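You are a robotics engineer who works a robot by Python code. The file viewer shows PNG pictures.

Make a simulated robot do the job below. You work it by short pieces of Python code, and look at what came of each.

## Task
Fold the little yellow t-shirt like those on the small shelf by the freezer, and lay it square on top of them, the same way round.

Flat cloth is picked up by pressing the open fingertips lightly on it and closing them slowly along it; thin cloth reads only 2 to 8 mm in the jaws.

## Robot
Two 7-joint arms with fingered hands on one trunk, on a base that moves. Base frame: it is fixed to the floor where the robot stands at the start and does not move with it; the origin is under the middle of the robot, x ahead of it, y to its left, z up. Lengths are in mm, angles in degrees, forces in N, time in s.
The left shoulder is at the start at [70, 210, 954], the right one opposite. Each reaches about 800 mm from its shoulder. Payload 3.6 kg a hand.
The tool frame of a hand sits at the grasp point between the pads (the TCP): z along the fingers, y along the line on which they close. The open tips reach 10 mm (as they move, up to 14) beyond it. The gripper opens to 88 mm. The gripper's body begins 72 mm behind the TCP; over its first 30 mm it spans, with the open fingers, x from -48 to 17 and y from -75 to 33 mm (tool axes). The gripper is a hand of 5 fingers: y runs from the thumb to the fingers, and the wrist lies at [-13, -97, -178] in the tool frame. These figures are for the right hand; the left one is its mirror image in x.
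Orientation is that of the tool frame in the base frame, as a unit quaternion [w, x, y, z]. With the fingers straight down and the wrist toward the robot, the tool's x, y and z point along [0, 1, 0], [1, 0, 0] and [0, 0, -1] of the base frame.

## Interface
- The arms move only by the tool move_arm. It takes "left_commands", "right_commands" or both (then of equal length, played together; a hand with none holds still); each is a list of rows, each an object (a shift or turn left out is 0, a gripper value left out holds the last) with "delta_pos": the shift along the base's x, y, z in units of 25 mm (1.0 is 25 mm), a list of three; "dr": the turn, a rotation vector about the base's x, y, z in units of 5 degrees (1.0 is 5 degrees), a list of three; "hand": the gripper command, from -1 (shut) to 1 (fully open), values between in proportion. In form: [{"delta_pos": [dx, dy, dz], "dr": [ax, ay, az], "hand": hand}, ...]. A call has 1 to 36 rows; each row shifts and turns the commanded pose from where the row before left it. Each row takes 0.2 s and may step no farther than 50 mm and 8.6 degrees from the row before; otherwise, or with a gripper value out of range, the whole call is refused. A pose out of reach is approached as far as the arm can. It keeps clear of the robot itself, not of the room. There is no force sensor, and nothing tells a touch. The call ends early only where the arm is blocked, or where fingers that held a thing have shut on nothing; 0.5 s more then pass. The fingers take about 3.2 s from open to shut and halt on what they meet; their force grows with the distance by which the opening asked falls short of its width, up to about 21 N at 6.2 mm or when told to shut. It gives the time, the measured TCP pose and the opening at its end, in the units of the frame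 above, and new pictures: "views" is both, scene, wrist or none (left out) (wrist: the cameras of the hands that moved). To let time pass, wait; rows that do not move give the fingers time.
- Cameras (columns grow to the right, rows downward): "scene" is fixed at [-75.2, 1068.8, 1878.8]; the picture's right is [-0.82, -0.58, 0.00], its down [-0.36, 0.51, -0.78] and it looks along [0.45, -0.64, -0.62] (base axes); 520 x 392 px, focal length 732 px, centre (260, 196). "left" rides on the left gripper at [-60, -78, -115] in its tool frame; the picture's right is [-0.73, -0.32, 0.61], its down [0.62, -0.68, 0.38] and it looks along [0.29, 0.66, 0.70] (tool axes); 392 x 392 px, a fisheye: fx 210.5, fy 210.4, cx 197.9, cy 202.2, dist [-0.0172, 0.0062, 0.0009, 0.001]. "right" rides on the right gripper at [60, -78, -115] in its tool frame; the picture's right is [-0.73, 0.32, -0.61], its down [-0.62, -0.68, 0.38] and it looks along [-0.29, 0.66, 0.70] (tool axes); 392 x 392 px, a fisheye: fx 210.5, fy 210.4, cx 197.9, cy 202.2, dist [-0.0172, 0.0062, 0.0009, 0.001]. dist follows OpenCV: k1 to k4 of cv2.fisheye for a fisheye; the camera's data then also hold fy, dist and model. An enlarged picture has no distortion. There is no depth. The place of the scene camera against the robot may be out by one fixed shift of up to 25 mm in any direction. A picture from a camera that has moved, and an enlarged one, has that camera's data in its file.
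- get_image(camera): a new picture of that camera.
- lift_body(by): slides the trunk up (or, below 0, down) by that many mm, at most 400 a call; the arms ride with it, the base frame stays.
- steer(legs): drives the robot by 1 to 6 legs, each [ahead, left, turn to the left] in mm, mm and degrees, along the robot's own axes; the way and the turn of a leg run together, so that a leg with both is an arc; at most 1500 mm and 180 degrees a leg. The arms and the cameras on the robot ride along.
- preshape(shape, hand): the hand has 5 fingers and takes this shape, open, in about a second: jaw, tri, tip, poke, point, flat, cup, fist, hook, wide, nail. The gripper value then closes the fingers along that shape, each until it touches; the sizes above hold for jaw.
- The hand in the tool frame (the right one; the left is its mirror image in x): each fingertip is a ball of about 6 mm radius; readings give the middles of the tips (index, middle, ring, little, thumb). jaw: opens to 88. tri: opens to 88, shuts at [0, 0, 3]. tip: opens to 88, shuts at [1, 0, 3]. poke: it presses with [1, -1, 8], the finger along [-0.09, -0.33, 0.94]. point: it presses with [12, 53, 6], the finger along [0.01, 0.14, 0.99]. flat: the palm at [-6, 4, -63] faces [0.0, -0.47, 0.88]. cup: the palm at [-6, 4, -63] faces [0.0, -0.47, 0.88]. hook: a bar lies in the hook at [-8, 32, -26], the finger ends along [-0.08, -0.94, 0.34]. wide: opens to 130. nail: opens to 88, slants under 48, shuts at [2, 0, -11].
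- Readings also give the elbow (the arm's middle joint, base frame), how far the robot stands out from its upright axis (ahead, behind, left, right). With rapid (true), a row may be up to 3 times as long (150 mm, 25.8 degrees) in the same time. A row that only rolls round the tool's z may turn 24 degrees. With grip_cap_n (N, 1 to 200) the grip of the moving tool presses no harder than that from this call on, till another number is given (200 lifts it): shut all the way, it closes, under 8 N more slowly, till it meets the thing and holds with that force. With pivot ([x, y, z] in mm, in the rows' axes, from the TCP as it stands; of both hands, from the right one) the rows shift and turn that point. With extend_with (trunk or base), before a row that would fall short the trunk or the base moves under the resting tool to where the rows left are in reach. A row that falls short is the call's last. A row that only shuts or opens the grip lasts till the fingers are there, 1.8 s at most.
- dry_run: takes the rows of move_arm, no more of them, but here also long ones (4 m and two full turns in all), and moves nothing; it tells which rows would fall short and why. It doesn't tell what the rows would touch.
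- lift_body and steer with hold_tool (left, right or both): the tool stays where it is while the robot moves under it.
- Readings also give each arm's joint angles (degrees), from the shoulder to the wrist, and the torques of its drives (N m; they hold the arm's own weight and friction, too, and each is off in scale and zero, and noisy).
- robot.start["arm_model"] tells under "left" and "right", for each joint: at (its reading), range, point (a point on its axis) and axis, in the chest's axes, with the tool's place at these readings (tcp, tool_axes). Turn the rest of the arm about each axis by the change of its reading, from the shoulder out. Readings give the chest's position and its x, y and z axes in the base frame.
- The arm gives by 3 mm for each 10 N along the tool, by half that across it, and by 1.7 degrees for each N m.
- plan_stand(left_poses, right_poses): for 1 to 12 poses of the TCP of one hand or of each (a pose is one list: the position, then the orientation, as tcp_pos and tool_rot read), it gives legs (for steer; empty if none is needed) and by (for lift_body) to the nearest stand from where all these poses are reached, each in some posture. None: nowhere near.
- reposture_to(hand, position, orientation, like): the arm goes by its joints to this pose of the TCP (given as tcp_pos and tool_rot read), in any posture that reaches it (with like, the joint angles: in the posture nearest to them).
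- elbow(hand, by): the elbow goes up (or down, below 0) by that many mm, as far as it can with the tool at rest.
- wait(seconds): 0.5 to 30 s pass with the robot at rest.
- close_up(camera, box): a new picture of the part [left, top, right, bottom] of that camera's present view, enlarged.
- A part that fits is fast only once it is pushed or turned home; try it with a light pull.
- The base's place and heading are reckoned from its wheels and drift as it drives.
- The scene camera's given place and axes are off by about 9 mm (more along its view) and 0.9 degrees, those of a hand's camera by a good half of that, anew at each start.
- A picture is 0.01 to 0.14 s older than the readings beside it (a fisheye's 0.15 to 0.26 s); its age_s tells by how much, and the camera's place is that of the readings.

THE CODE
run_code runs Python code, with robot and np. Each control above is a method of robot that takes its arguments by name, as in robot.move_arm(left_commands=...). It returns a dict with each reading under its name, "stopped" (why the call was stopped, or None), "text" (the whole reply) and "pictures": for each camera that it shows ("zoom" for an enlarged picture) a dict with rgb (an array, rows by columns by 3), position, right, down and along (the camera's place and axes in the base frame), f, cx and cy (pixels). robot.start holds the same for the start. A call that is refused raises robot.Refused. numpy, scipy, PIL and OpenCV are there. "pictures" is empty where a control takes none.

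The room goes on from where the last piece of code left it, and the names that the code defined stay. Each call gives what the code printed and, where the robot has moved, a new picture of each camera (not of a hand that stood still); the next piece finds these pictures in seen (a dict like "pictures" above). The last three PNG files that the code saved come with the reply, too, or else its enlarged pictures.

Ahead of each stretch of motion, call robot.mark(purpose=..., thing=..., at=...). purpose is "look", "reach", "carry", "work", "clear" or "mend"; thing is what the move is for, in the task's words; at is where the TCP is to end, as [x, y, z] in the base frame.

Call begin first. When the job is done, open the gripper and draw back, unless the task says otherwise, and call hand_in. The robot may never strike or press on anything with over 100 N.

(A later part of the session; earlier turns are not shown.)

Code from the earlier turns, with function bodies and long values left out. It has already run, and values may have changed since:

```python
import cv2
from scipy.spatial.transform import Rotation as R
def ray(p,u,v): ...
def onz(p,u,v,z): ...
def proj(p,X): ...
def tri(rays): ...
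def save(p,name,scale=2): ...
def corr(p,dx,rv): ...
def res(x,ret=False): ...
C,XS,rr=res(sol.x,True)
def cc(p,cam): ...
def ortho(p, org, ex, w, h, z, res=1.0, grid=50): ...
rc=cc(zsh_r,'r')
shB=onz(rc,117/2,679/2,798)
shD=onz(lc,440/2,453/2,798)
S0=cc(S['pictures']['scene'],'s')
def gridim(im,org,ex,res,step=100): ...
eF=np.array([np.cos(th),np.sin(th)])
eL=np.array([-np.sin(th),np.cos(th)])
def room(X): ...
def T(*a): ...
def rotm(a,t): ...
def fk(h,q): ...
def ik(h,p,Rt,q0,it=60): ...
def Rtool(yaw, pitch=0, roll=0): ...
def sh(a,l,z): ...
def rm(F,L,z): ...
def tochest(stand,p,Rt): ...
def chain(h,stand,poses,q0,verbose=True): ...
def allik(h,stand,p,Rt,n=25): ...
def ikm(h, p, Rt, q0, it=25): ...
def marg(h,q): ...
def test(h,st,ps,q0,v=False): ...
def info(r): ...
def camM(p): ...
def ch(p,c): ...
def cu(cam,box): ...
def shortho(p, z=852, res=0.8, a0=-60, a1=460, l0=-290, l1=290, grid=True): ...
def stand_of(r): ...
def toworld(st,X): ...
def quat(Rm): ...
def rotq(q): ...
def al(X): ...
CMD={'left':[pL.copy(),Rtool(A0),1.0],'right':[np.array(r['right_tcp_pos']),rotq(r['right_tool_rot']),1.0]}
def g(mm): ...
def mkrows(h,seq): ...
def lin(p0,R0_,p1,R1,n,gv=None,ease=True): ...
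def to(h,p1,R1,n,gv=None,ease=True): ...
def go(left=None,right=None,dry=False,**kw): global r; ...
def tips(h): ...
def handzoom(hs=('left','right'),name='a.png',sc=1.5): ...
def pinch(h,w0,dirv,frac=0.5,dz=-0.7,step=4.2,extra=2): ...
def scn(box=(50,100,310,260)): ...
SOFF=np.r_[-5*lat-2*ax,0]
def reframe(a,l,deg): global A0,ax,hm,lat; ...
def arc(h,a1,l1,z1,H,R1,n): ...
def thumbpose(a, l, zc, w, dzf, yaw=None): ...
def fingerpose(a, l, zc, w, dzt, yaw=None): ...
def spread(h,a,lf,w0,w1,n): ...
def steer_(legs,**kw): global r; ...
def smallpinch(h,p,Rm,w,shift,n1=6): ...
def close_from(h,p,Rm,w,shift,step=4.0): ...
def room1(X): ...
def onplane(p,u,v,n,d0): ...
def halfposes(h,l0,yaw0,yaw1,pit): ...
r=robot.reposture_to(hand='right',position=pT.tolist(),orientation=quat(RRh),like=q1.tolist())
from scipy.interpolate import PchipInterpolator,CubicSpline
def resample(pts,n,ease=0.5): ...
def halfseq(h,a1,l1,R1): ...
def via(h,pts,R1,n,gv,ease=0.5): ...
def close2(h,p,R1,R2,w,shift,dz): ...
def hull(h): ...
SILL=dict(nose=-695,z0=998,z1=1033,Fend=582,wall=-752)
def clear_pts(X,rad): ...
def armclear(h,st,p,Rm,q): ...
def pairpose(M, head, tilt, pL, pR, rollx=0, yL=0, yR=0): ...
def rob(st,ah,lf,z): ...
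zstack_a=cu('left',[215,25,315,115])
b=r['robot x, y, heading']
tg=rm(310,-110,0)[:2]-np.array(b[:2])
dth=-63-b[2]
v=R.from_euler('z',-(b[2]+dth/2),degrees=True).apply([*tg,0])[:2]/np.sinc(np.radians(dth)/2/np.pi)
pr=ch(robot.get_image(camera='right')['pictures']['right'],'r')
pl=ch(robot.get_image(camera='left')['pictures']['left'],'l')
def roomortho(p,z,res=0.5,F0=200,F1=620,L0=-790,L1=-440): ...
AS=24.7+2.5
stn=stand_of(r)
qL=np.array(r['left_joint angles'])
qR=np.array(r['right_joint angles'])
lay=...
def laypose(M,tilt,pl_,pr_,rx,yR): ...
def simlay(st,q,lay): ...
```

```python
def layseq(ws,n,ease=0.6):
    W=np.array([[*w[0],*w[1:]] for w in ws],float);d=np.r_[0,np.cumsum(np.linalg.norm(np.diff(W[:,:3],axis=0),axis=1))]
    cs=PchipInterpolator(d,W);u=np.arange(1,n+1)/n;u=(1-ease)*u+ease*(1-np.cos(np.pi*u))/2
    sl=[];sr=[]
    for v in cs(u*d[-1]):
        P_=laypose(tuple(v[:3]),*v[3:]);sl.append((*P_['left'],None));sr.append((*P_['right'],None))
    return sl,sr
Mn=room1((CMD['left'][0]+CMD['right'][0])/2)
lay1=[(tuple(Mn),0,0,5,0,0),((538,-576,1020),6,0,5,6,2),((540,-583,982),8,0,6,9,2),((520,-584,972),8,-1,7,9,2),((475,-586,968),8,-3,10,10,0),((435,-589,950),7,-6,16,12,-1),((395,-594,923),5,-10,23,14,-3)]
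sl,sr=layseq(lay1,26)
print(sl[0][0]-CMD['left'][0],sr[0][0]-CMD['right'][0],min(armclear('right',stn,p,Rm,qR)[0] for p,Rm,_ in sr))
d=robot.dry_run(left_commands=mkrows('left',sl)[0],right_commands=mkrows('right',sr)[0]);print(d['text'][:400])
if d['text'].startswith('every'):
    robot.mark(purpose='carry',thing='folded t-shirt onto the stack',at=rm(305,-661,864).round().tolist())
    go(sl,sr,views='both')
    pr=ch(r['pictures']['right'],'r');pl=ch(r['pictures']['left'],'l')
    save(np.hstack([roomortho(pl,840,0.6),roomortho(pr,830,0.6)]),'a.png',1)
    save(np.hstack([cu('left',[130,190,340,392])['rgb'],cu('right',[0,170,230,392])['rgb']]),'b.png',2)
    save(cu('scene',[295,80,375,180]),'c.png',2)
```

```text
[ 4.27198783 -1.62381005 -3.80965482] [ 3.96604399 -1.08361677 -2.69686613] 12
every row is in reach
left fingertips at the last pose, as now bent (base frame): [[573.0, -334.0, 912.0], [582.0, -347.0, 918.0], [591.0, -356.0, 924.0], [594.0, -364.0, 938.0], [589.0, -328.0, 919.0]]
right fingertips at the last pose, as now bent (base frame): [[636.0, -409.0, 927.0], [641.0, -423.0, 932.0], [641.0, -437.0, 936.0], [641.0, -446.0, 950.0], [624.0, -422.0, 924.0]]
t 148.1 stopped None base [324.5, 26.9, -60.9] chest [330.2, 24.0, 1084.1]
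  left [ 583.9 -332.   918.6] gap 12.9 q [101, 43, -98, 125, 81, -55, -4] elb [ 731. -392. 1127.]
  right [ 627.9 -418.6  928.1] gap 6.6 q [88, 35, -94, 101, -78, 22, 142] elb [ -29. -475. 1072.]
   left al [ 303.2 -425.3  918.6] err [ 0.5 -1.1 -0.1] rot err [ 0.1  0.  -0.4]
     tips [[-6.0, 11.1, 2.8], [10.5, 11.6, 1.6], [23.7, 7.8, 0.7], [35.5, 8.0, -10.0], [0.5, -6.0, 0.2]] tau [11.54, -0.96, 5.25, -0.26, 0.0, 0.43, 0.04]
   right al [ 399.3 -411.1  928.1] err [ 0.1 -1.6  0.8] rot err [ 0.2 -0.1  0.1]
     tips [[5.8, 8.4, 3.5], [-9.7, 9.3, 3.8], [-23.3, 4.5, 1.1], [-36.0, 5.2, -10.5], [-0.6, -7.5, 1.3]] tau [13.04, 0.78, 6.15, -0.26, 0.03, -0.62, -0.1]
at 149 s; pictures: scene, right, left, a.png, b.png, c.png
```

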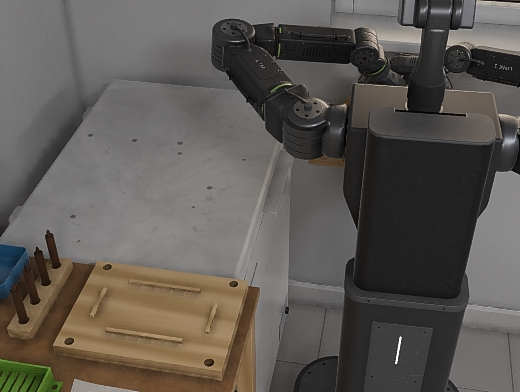

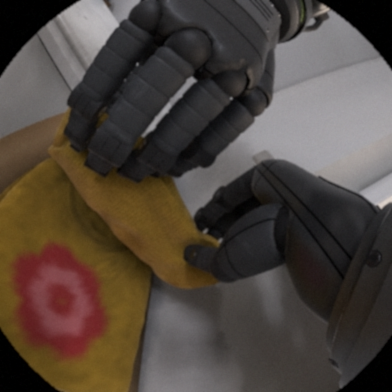

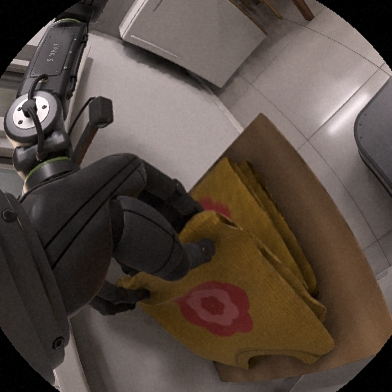

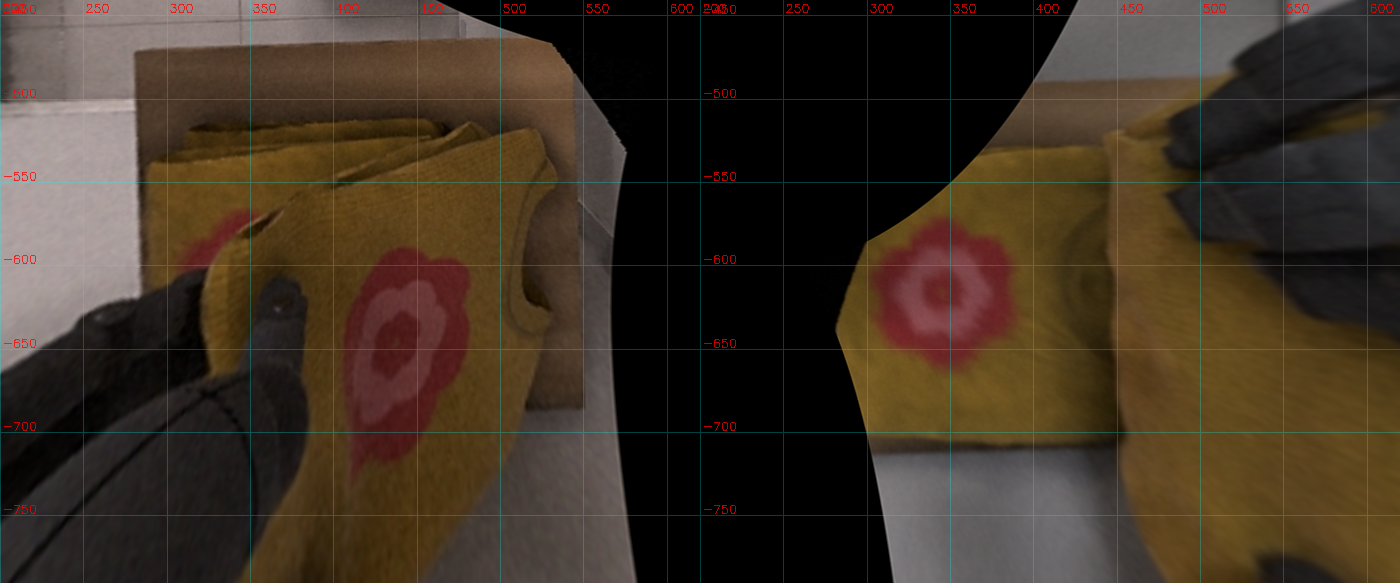

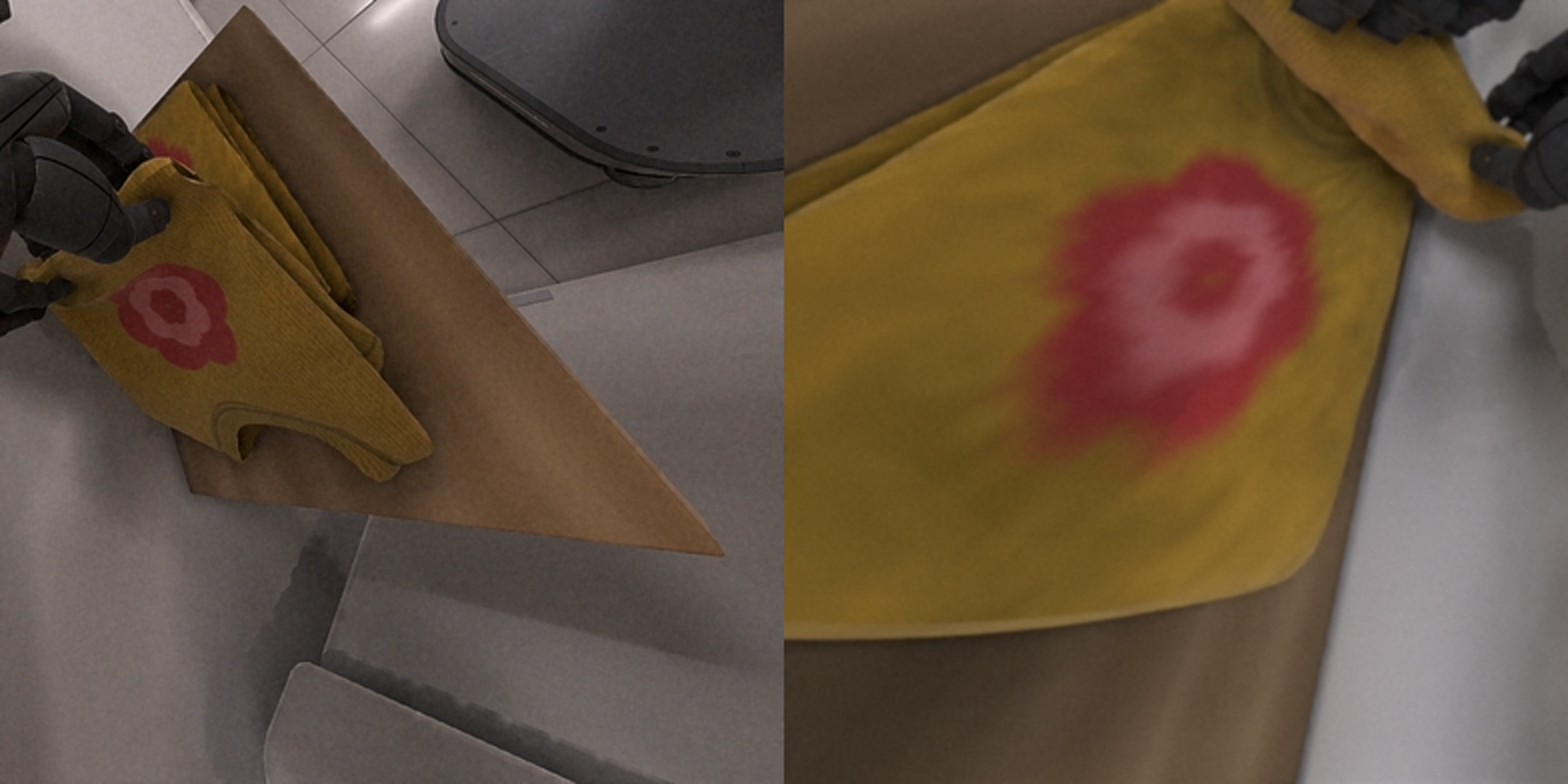

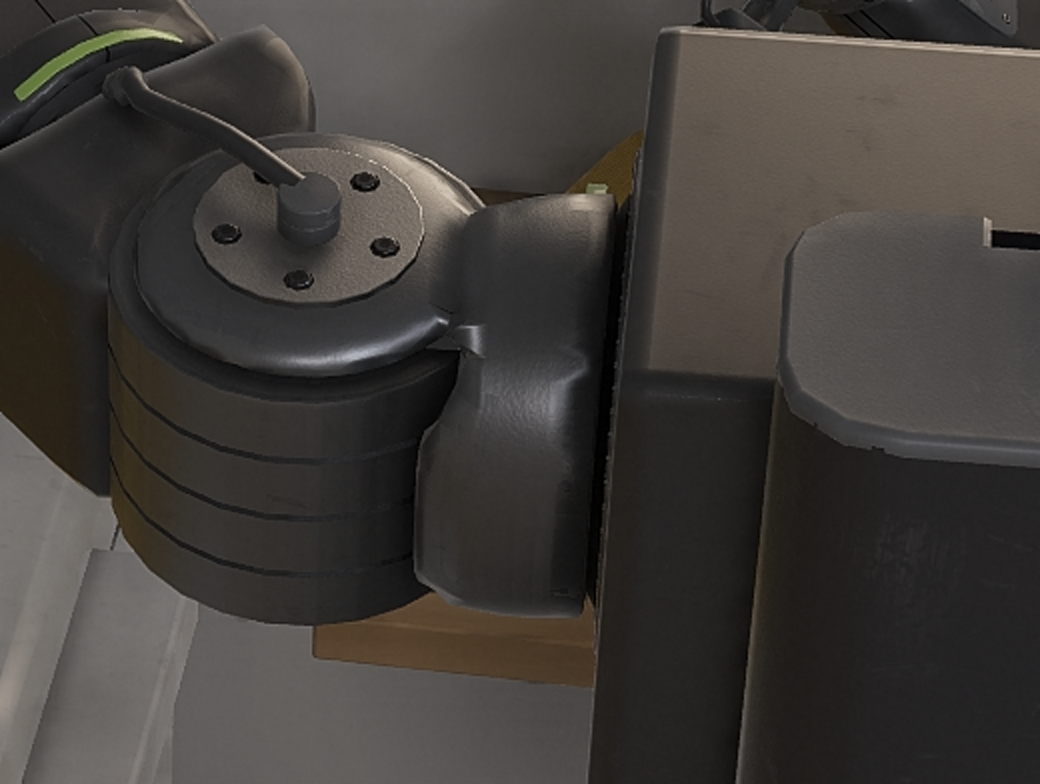

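```python
lay2=[((395,-594,923),5,-10,23,14,-3),((355,-602,894),3,-14,29,15,-5),((325,-609,874),1,-17,32,15,-6),((308,-612,865),0,-18,33,14,-6)]
sl,sr=layseq(lay2,11)
d=robot.dry_run(left_commands=mkrows('left',sl)[0],right_commands=mkrows('right',sr)[0]);print(d['text'][:300])
if d['text'].startswith('every'):
    go(sl,sr,views='both')
    pr=ch(r['pictures']['right'],'r');pl=ch(r['pictures']['left'],'l')
    save(np.hstack([roomortho(pl,848,0.6),roomortho(pr,835,0.6)]),'a.png',1)
    save(pl,'b.png',2.5);save(pr,'c.png',2.5)
```

```text
every row is in reach
left fingertips at the last pose, as now bent (base frame): [[502.0, -386.0, 858.0], [511.0, -399.0, 862.0], [520.0, -409.0, 867.0], [523.0, -418.0, 880.0], [518.0, -381.0, 867.0]]
right fingertips at the last pose, as now bent (base frame): [[564.0, -463.0, 867.0], [569.0, -47
t 152.7 stopped None base [324.5, 26.9, -60.9] chest [329.5, 23.6, 1081.6]
  left [ 513.4 -384.6  865.3] gap 12.9 q [97, 20, -101, 107, 80, -60, 4] elb [ 623. -457. 1114.]
  right [ 557.2 -471.7  865. ] gap 6.6 q [60, 45, -71, 95, -52, 32, 102] elb [ -77. -421.  973.]
   left al [ 330.7 -508.8  865.3] err [ 0.9 -0.   0.3] rot err [ 0.1 -0.1 -0.1]
     tips [[-6.0, 11.1, 2.8], [10.5, 11.6, 1.6], [23.7, 7.8, 0.7], [35.5, 8.0, -10.0], [0.5, -6.0, 0.2]] tau [14.59, 0.56, 5.78, -0.39, 0.01, 0.27, 0.05]
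   right al [ 427.2 -495.   865. ] err [ 0.5 -1.   0. ] rot err [-0.2 -0.2  0. ]
     tips [[5.8, 8.4, 3.5], [-9.7, 9.3, 3.8], [-23.3, 4.5, 1.1], [-36.0, 5.2, -10.5], [-0.6, -7.5, 1.3]] tau [12.61, 1.85, 5.42, 1.17, 0.13, -0.47, -0.12]
at 153 s; pictures: scene, right, left, a.png, b.png, c.png
```

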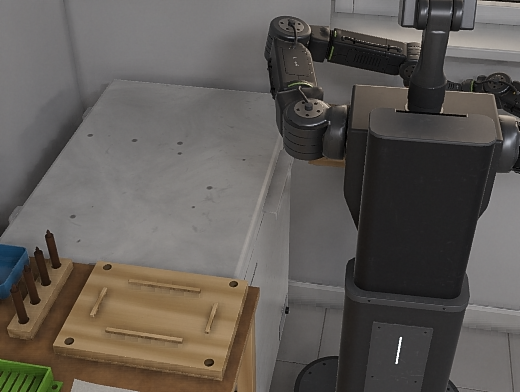

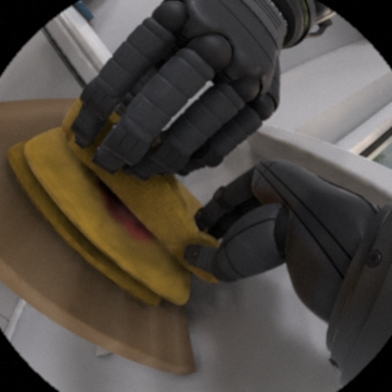

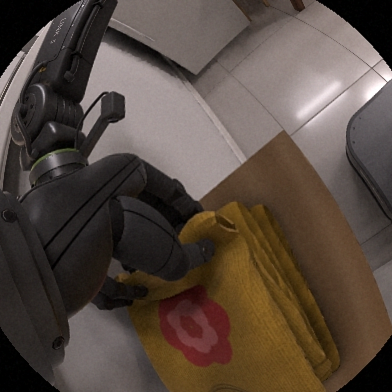

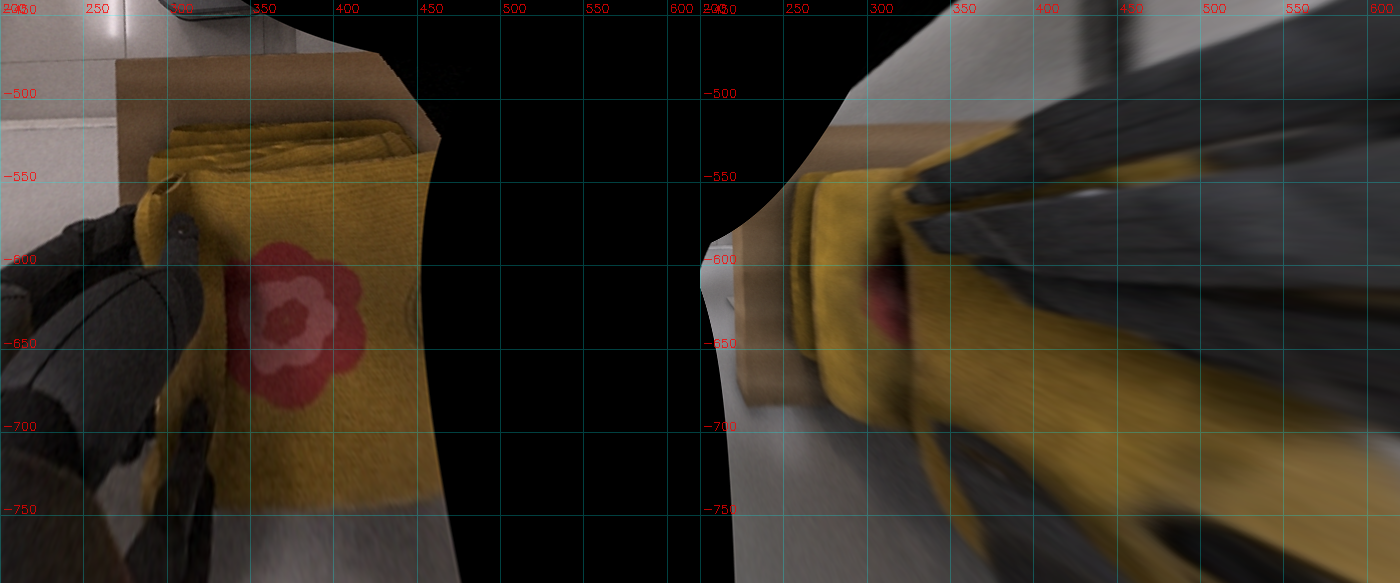

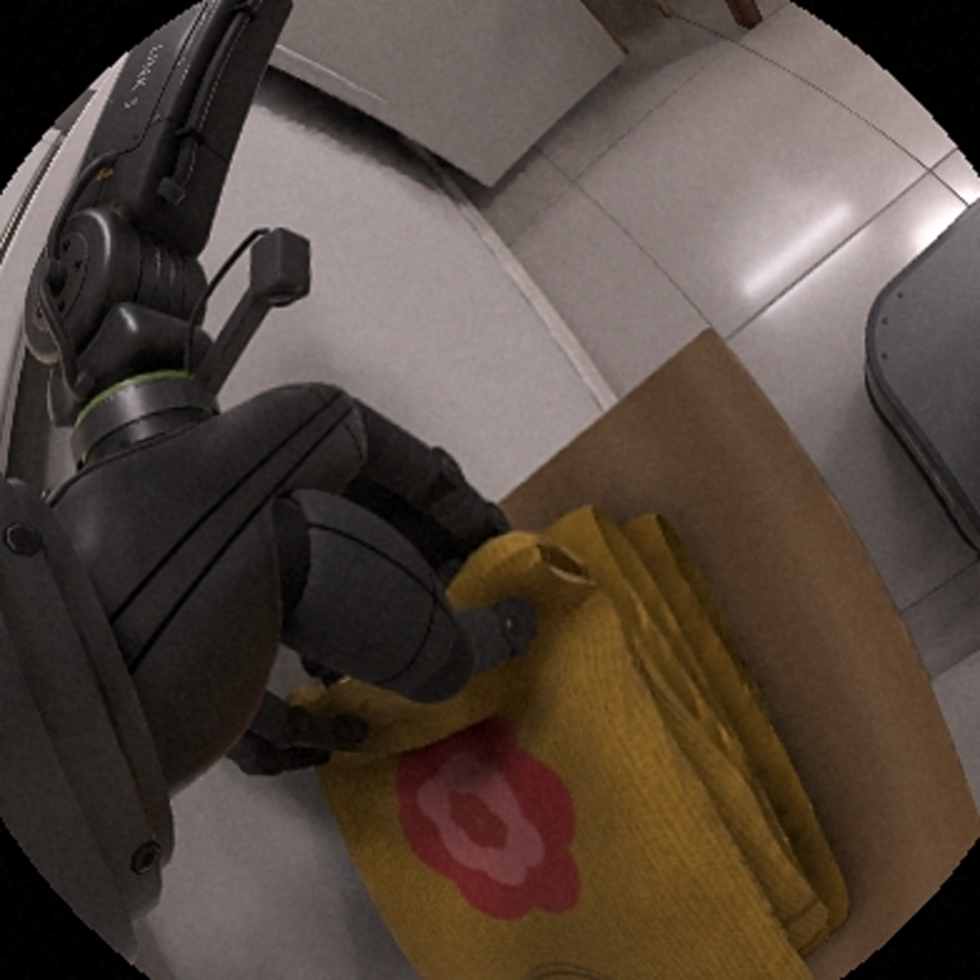

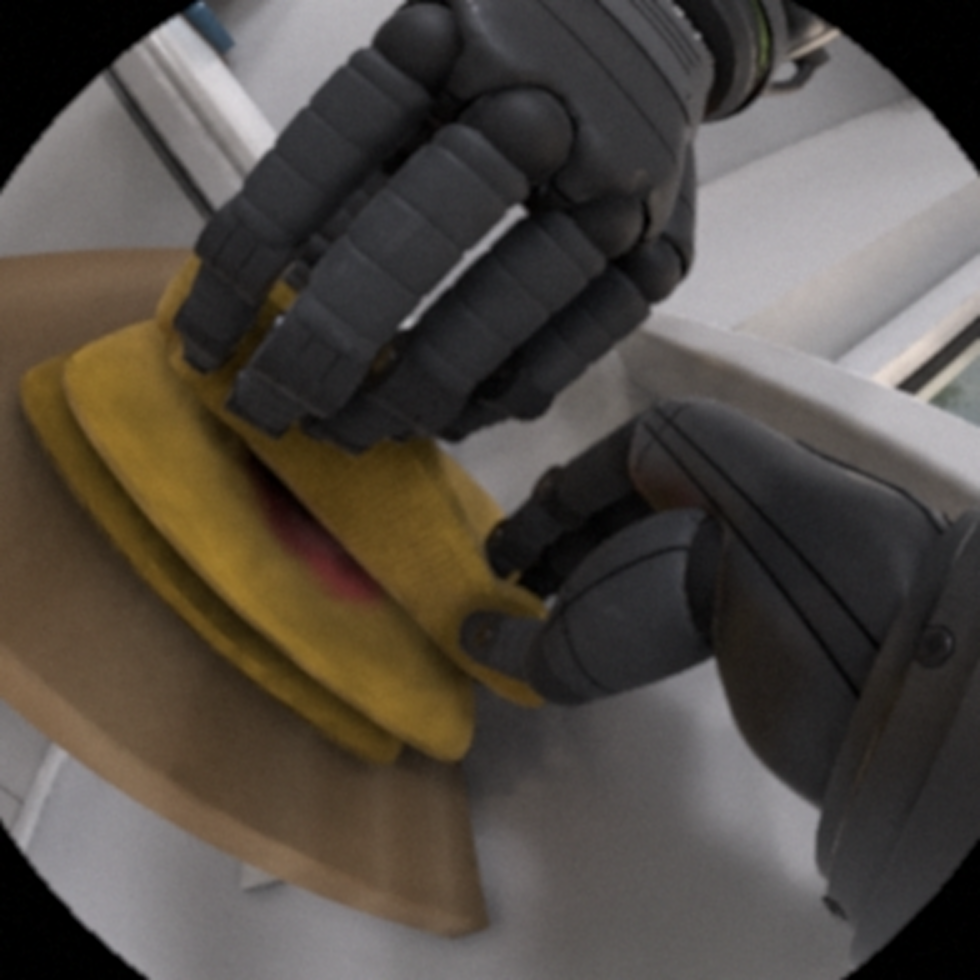

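```python
Sx=dict(S0);Sx['position']=S0['position']+SOFF
pLh=np.array([648.6,266.4,1078.4]);pRh=np.array([739.6,304.9,1078.7]);dd=(pRh-pLh);nn=np.array([-dd[1],dd[0],0]);nn/=np.linalg.norm(nn)
for nm,u,v,off in(('flower',172,194,12),('neck',170,221,14),('top',150,153,0),('shoulder',146,229,12),('collar tip',163,243,8)):
    X=onplane(Sx,u,v,nn,pLh@nn+off);print(nm,round(1078.5-X[2],1),round((X-(pLh+pRh)/2)@dd/np.linalg.norm(dd),1))
for z in(850,856,862):print(z,'flower',room1(onz(pl,482/2.5,830/2.5,z)),'neck',room1(onz(pl,560/2.5,962/2.5,z)))
print(room1(pl['position']))
save(cu('left',[140,200,345,392]),'a.png',2.5)
save(np.hstack([roomortho(pl,858,0.45,220,520,-760,-470),roomortho(pl,834,0.45,220,520,-760,-470)]),'b.png',1)
```

```text
flower 66.7 3.0
neck 133.3 11.8
top -13.0 43.0
shoulder 165.6 65.0
collar tip 200.3 34.1
850 flower [ 375. -631.  850.] neck [ 440.7 -624.6  850. ]
856 flower [ 373.1 -623.9  856. ] neck [ 435.9 -617.8  856. ]
862 flower [ 371.2 -616.8  862. ] neck [ 431. -611.  862.]
[ 333.2 -473.   983.1]
at 153 s; pictures: a.png, b.png
```

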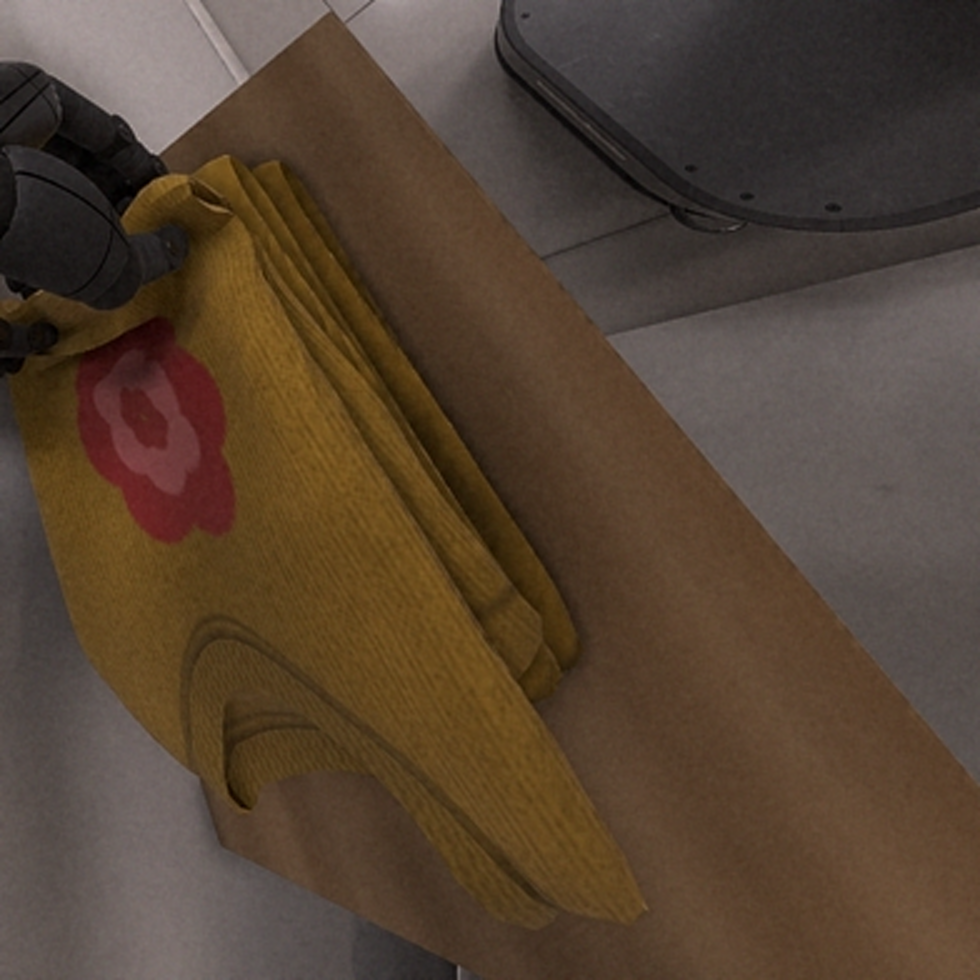

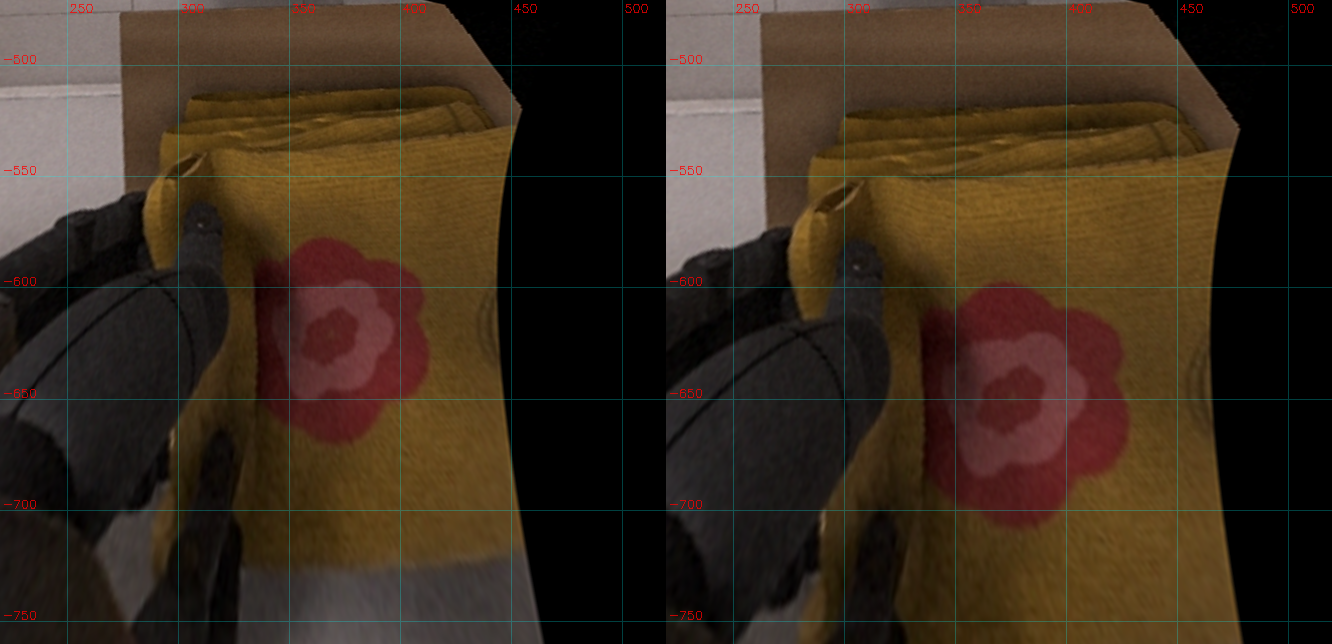

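```python
zw=cu('left',[140,200,345,392])
save(np.hstack([roomortho(zw,864,0.5,230,560,-760,-470),roomortho(zw,848,0.5,230,560,-760,-470)]),'b.png',1)
zrr=cu('right',[0,100,230,330]);save(zrr,'a.png',2.5)
```

```text
at 153 s; pictures: b.png, a.png
```

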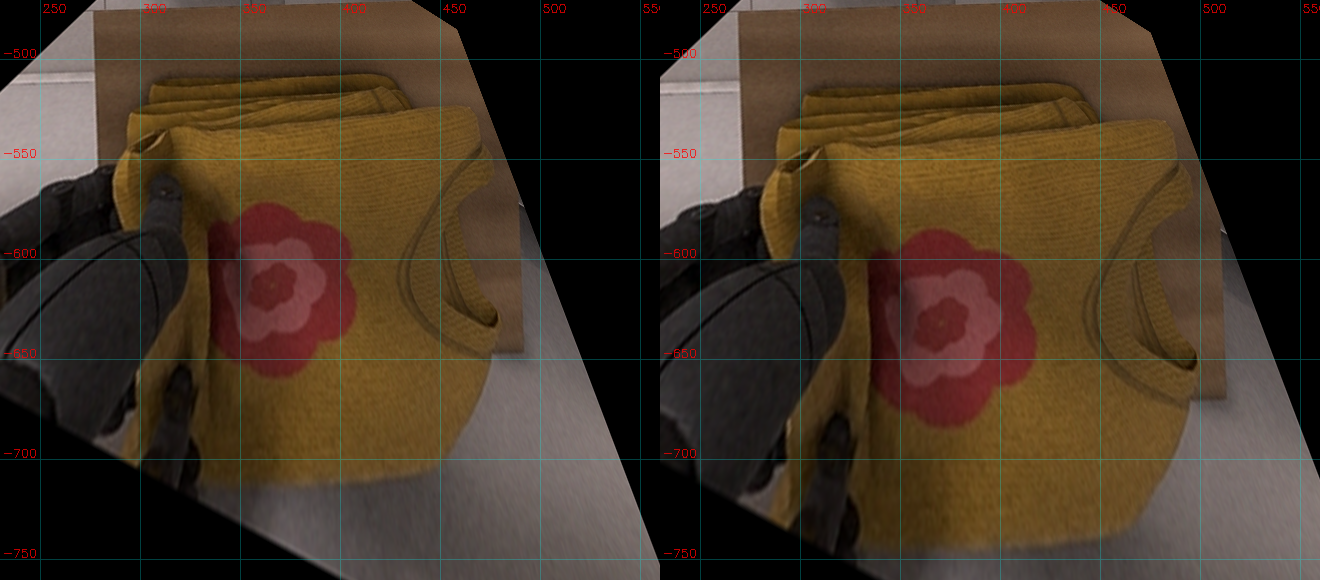

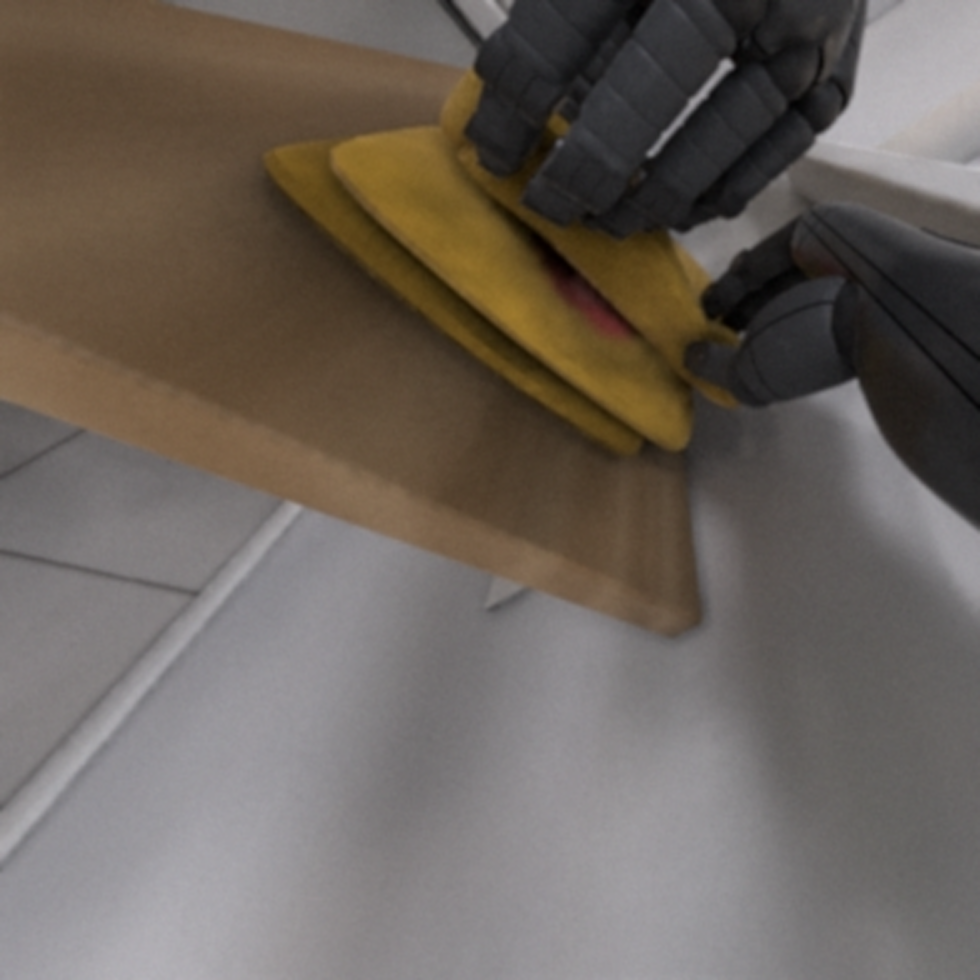

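```python
lay3=[((308,-612,865),0,-18,33,14,-6),((298,-611.5,861),0,-19,33,13,-6),((290,-611,858),0,-20,33,12,-6)]
sl,sr=layseq(lay3,5)
sl+=[sl[-1]];sr+=[sr[-1]]
P_=laypose((284,-611,862),0,-20,33,12,-6)
sl+=lin(sl[-1][0],sl[-1][1],*P_['left'],6,g(36),ease=False);sr+=lin(sr[-1][0],sr[-1][1],*P_['right'],6,g(34),ease=False)
d=robot.dry_run(left_commands=mkrows('left',sl)[0],right_commands=mkrows('right',sr)[0]);print(d['text'][:200])
if d['text'].startswith('every'):
    robot.mark(purpose='carry',thing='folded t-shirt onto the stack',at=sr[-1][0].round().tolist())
    go(sl,sr,views='wrist')
    zw=cu('left',[140,200,345,392]);save(zw,'c.png',2.2)
    save(np.hstack([roomortho(zw,860,0.5,230,560,-760,-470),roomortho(zw,845,0.5,230,560,-760,-470)]),'b.png',1)
    save(cu('right',[30,110,250,330]),'a.png',2.2)
```

```text
every row is in reach
left fingertips at the last pose, as now bent (base frame): [[480.0, -395.0, 855.0], [489.0, -408.0, 859.0], [498.0, -418.0, 863.0], [501.0, -428.0, 875.0], [495.0, -390.0, 864.0
t 156.1 stopped None base [324.5, 26.9, -60.9] chest [329.1, 23.4, 1081.6]
  left [ 490.9 -394.   861.9] gap 36.7 q [97, 14, -101, 102, 82, -62, 4] elb [ 593. -467. 1112.]
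  right [ 535.8 -480.9  862.4] gap 34.2 q [59, 48, -69, 94, -49, 35, 100] elb [ -88. -413.  974.]
   left al [ 332.4 -533.2  861.9] err [ 1.1 -0.4 -0.1] rot err [ 0. -0.  0.]
     tips [[-4.8, 24.2, 3.2], [8.7, 24.3, 2.6], [23.3, 23.9, 0.4], [35.8, 26.2, -10.1], [0.2, -25.5, 1.7]] tau [14.64, -0.09, 5.91, -0.92, -0.05, 0.18, 0.06]
   right al [ 429.1 -518.2  862.4] err [ 0.9 -0.2  0.4] rot err [-0.3 -0.1 -0. ]
     tips [[5.1, 22.8, 3.2], [-10.6, 22.6, 3.0], [-22.8, 23.2, 0.2], [-36.3, 25.5, -10.0], [0.4, -24.2, 2.9]] tau [12.17, 2.8, 5.88, 1.96, 0.35, -0.22, -0.05]
at 156 s; pictures: scene, right, left, c.png, b.png, a.png
```

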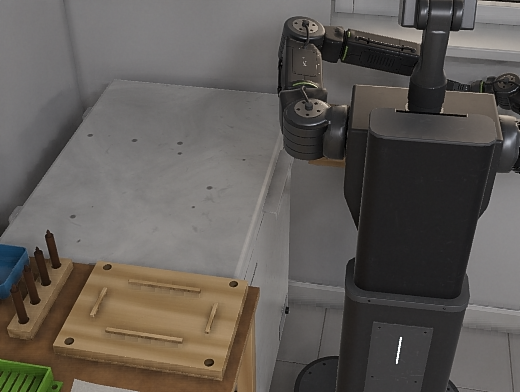

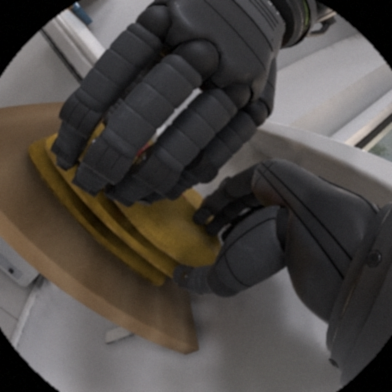

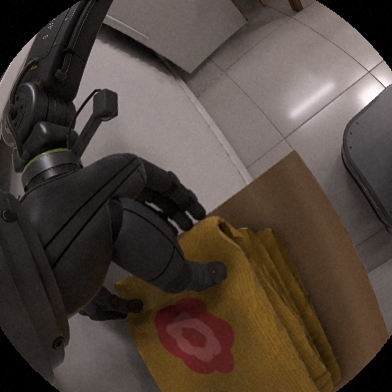

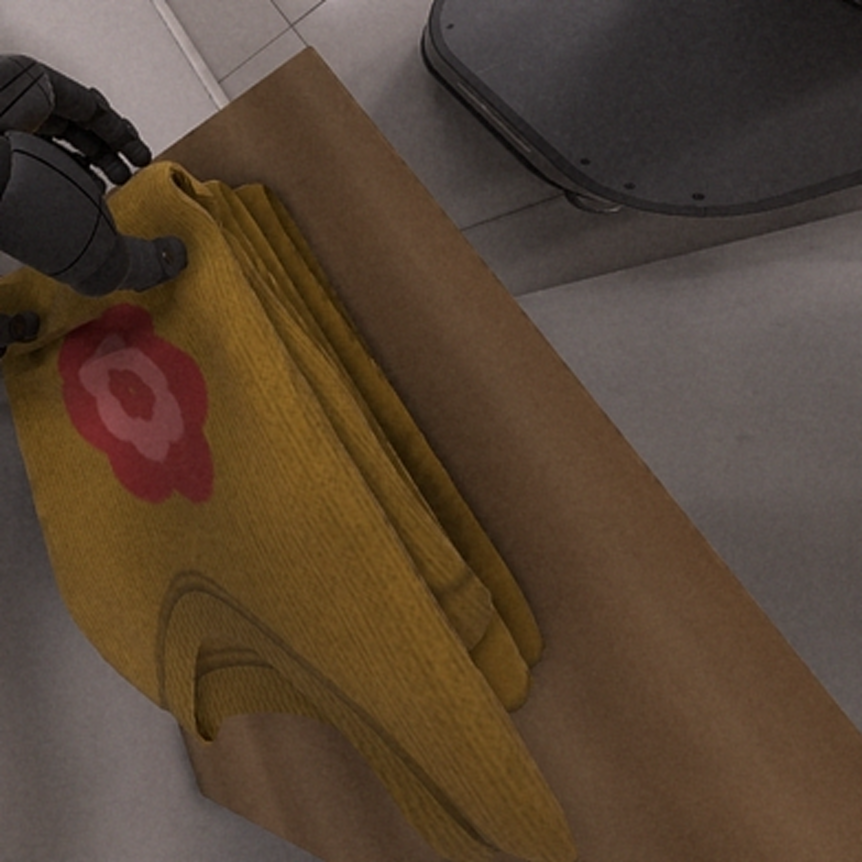

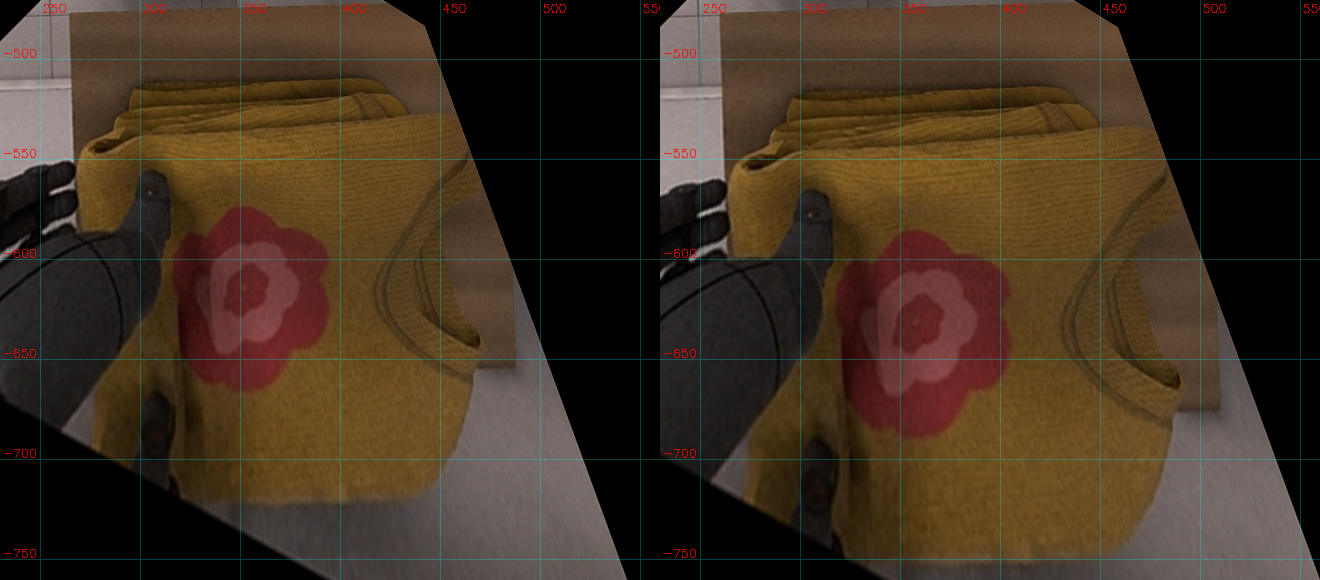

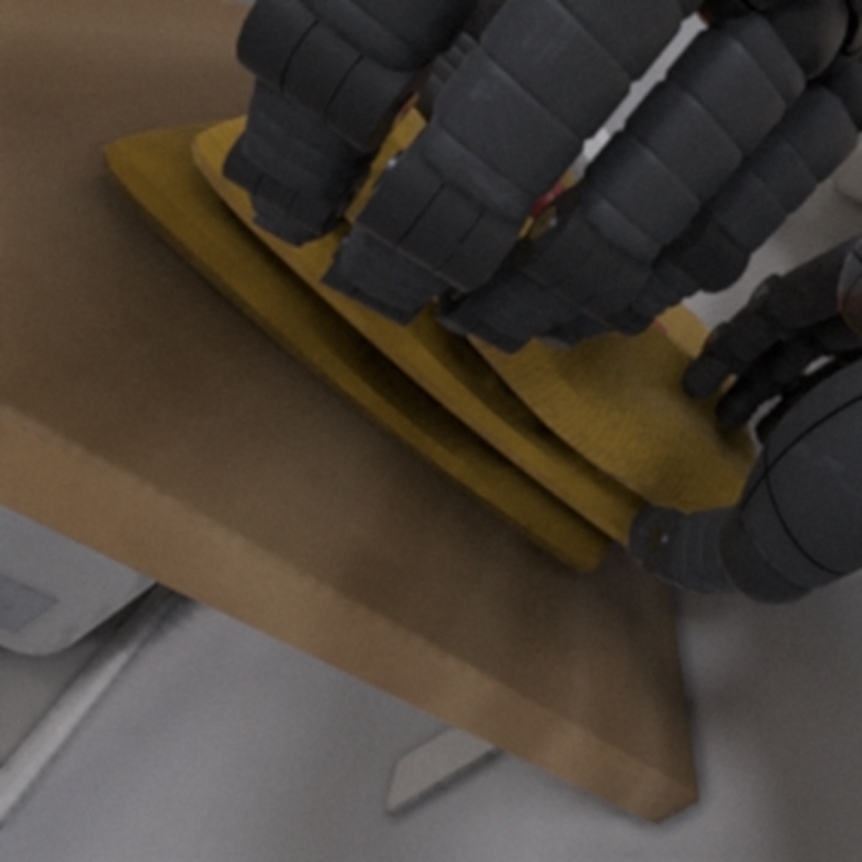

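```python
pL_,RL_,_=CMD['left'];pR_,RR_,_=CMD['right']
def dr(F,L,z):return np.r_[F*eF+L*eL,z]
sl=via('left',[pL_+dr(-5,6,24),pL_+dr(20,45,80),pL_+dr(150,75,140)],Rtool(AS+186,-5),14,g(60))
sr=via('right',[pR_+dr(-12,12,20),pR_+dr(-25,55,60),pR_+dr(-20,100,125)],Rtool(AS-10,8),14,g(60))
stn=stand_of(r);qR=np.array(r['right_joint angles'])
H=hull('right');HL=hull('left')
for (a,Ra_,_),(b,Rb_,_) in zip(sl,sr):
    XL=a+HL[:,:3]@Ra_.T;XR=b+H[:,:3]@Rb_.T;D=np.linalg.norm(XL[:,None]-XR[None],axis=2)-H[:,3][:,None]-H[:,3][None]
    print(round(D.min()),round(clear_pts(XR,H[:,3])[0].min()),end=' | ')
d=robot.dry_run(left_commands=mkrows('left',sl)[0],right_commands=mkrows('right',sr)[0]);print(d['text'][:200])
```

```text
24 12 | 24 10 | 20 10 | 19 15 | 22 22 | 26 29 | 30 37 | 36 43 | 43 50 | 50 56 | 61 62 | 72 67 | 82 71 | 91 74 | every row is in reach
left fingertips at the last pose, as now bent (base frame): [[573.0, -271.0, 997.0], [581.0, -283.0, 997.0], [588.0, -295.0, 1000.0], [593.0, -308.0, 1010.0], [617.0, -249.0, 100
at 156 s; pictures: scene
```

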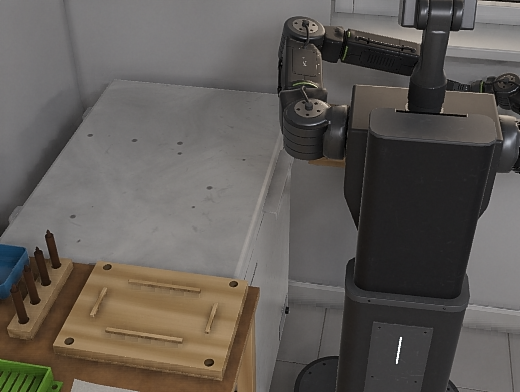

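```python
sl=via('left',[pL_+dr(-5,16,22),pL_+dr(10,55,70),pL_+dr(50,85,140)],Rtool(AS+186,-8),14,g(60))
sr=via('right',[pR_+dr(-12,18,17),pR_+dr(-28,60,55),pR_+dr(-45,100,110)],Rtool(AS-10,20,8),14,g(60))
for (a,Ra_,_),(b,Rb_,_) in zip(sl,sr):
    XL=a+HL[:,:3]@Ra_.T;XR=b+H[:,:3]@Rb_.T;D=np.linalg.norm(XL[:,None]-XR[None],axis=2)-H[:,3][:,None]-H[:,3][None]
    print(round(D.min()),round(clear_pts(XR,H[:,3])[0].min()),end=' | ')
d=robot.dry_run(left_commands=mkrows('left',sl)[0],right_commands=mkrows('right',sr)[0]);print(d['text'][:100])
if d['text'].startswith('every'):
    robot.mark(purpose='clear',thing='folded t-shirt on the stack',at=sr[-1][0].round().tolist())
    go(sl,sr,views='both')
    zw=cu('left',[90,220,290,392]);save(zw,'c.png',2.2)
    save(np.hstack([roomortho(zw,858,0.5,230,560,-760,-470),roomortho(zw,830,0.5,230,560,-760,-470)]),'b.png',1)
```

```text
25 14 | 25 13 | 24 13 | 23 15 | 24 20 | 25 27 | 27 33 | 29 38 | 30 44 | 30 51 | 31 56 | 33 61 | 36 64 | 39 67 | every row is in reach
left fingertips at the last pose, as now bent (base frame): [[479.0, -304.0, 9
t 159.5 stopped None base [324.5, 26.9, -60.9] chest [329.1, 23.9, 1083.6]
  left [ 501.  -295.4 1002. ] gap 58.0 q [105, 33, -84, 120, 106, -67, 2] elb [ 688. -419. 1155.]
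  right [ 452.4 -408.6  972.2] gap 60.0 q [83, 61, -77, 113, -54, 51, 143] elb [-137. -388. 1068.]
   left al [ 242.2 -492.3 1002. ] err [ 0.7 -0.1  0. ] rot err [ 0.2 -0.2 -0.1]
     tips [[-4.5, 35.8, 3.0], [9.2, 36.4, 2.7], [23.4, 35.3, 0.0], [35.0, 34.6, -9.7], [-0.1, -37.6, 2.0]] tau [11.85, 0.15, 5.15, -1.9, 0.1, 0.34, 0.0]
   right al [ 334.1 -574.3  972.2] err [ 0.4 -0.8  0.2] rot err [ 0.1 -0.1 -0.1]
     tips [[4.4, 35.4, 3.1], [-9.7, 36.2, 3.1], [-23.0, 35.9, -0.1], [-36.6, 36.9, -10.8], [0.4, -36.9, 2.4]] tau [10.55, -0.12, 5.84, -0.15, 0.31, -0.39, -0.04]
at 160 s; pictures: scene, right, left, c.png, b.png
```

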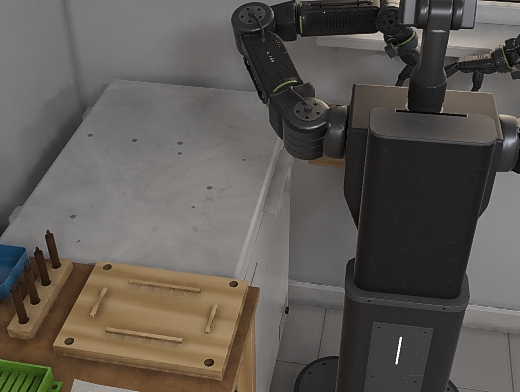

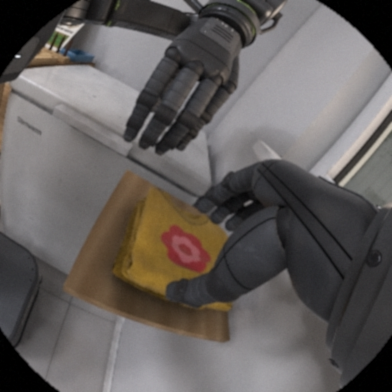

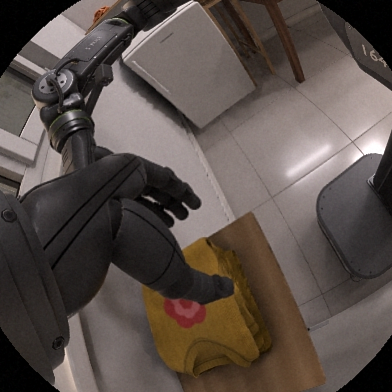

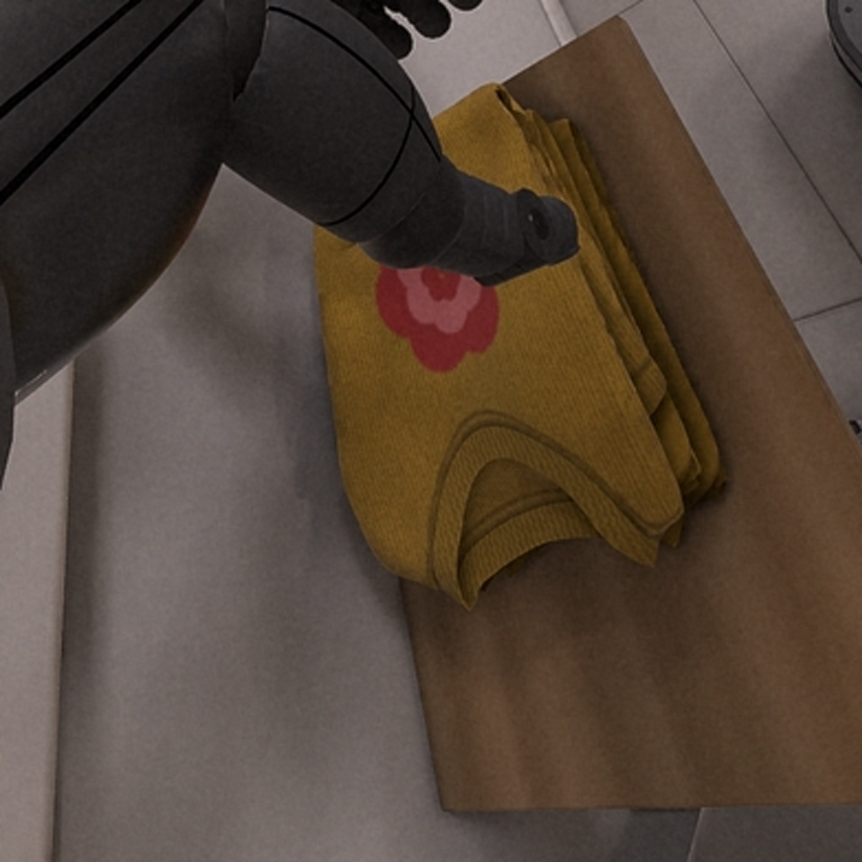

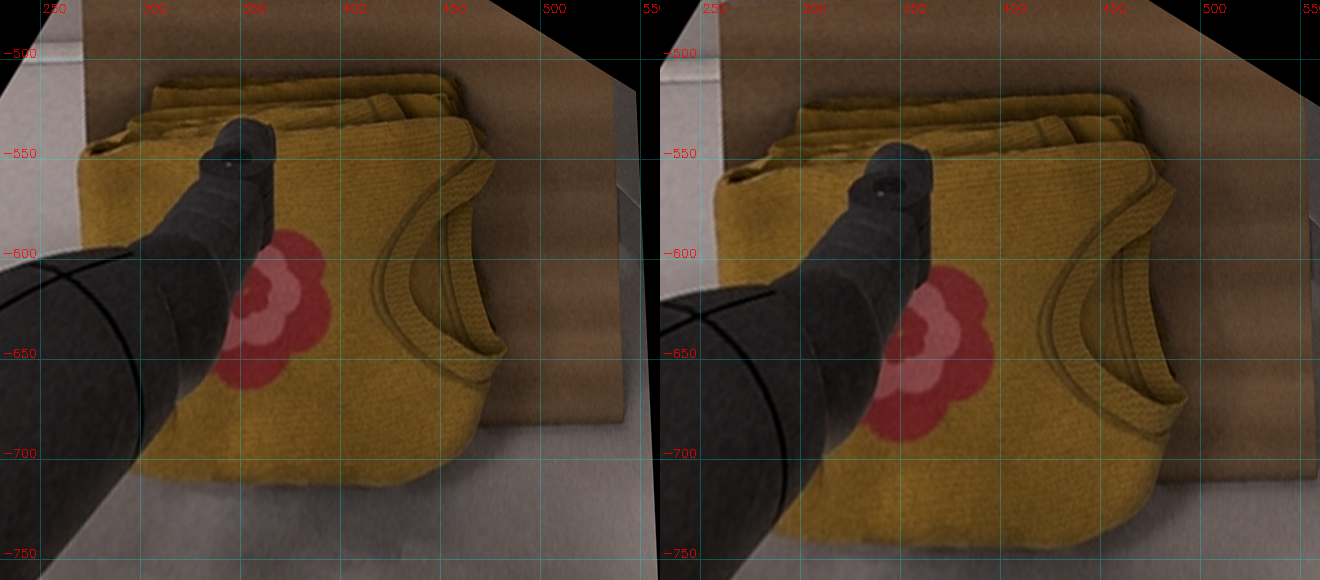

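```python
zq=cu('right',[100,175,250,325]);save(zq,'a.png',2.2)
save(np.hstack([roomortho(zq,858,0.5,230,560,-760,-470),roomortho(zw,858,0.5,230,560,-760,-470)]),'b.png',1)
save(np.hstack([roomortho(zq,848,0.5,230,560,-760,-470),roomortho(zw,848,0.5,230,560,-760,-470)]),'c.png',1)
print(room1(zq['position']),room1(zw['position']))
```

```text
[ 130.5 -502.4 1059.9] [ 382.1 -411.  1128.3]
at 160 s; pictures: a.png, b.png, c.png
```

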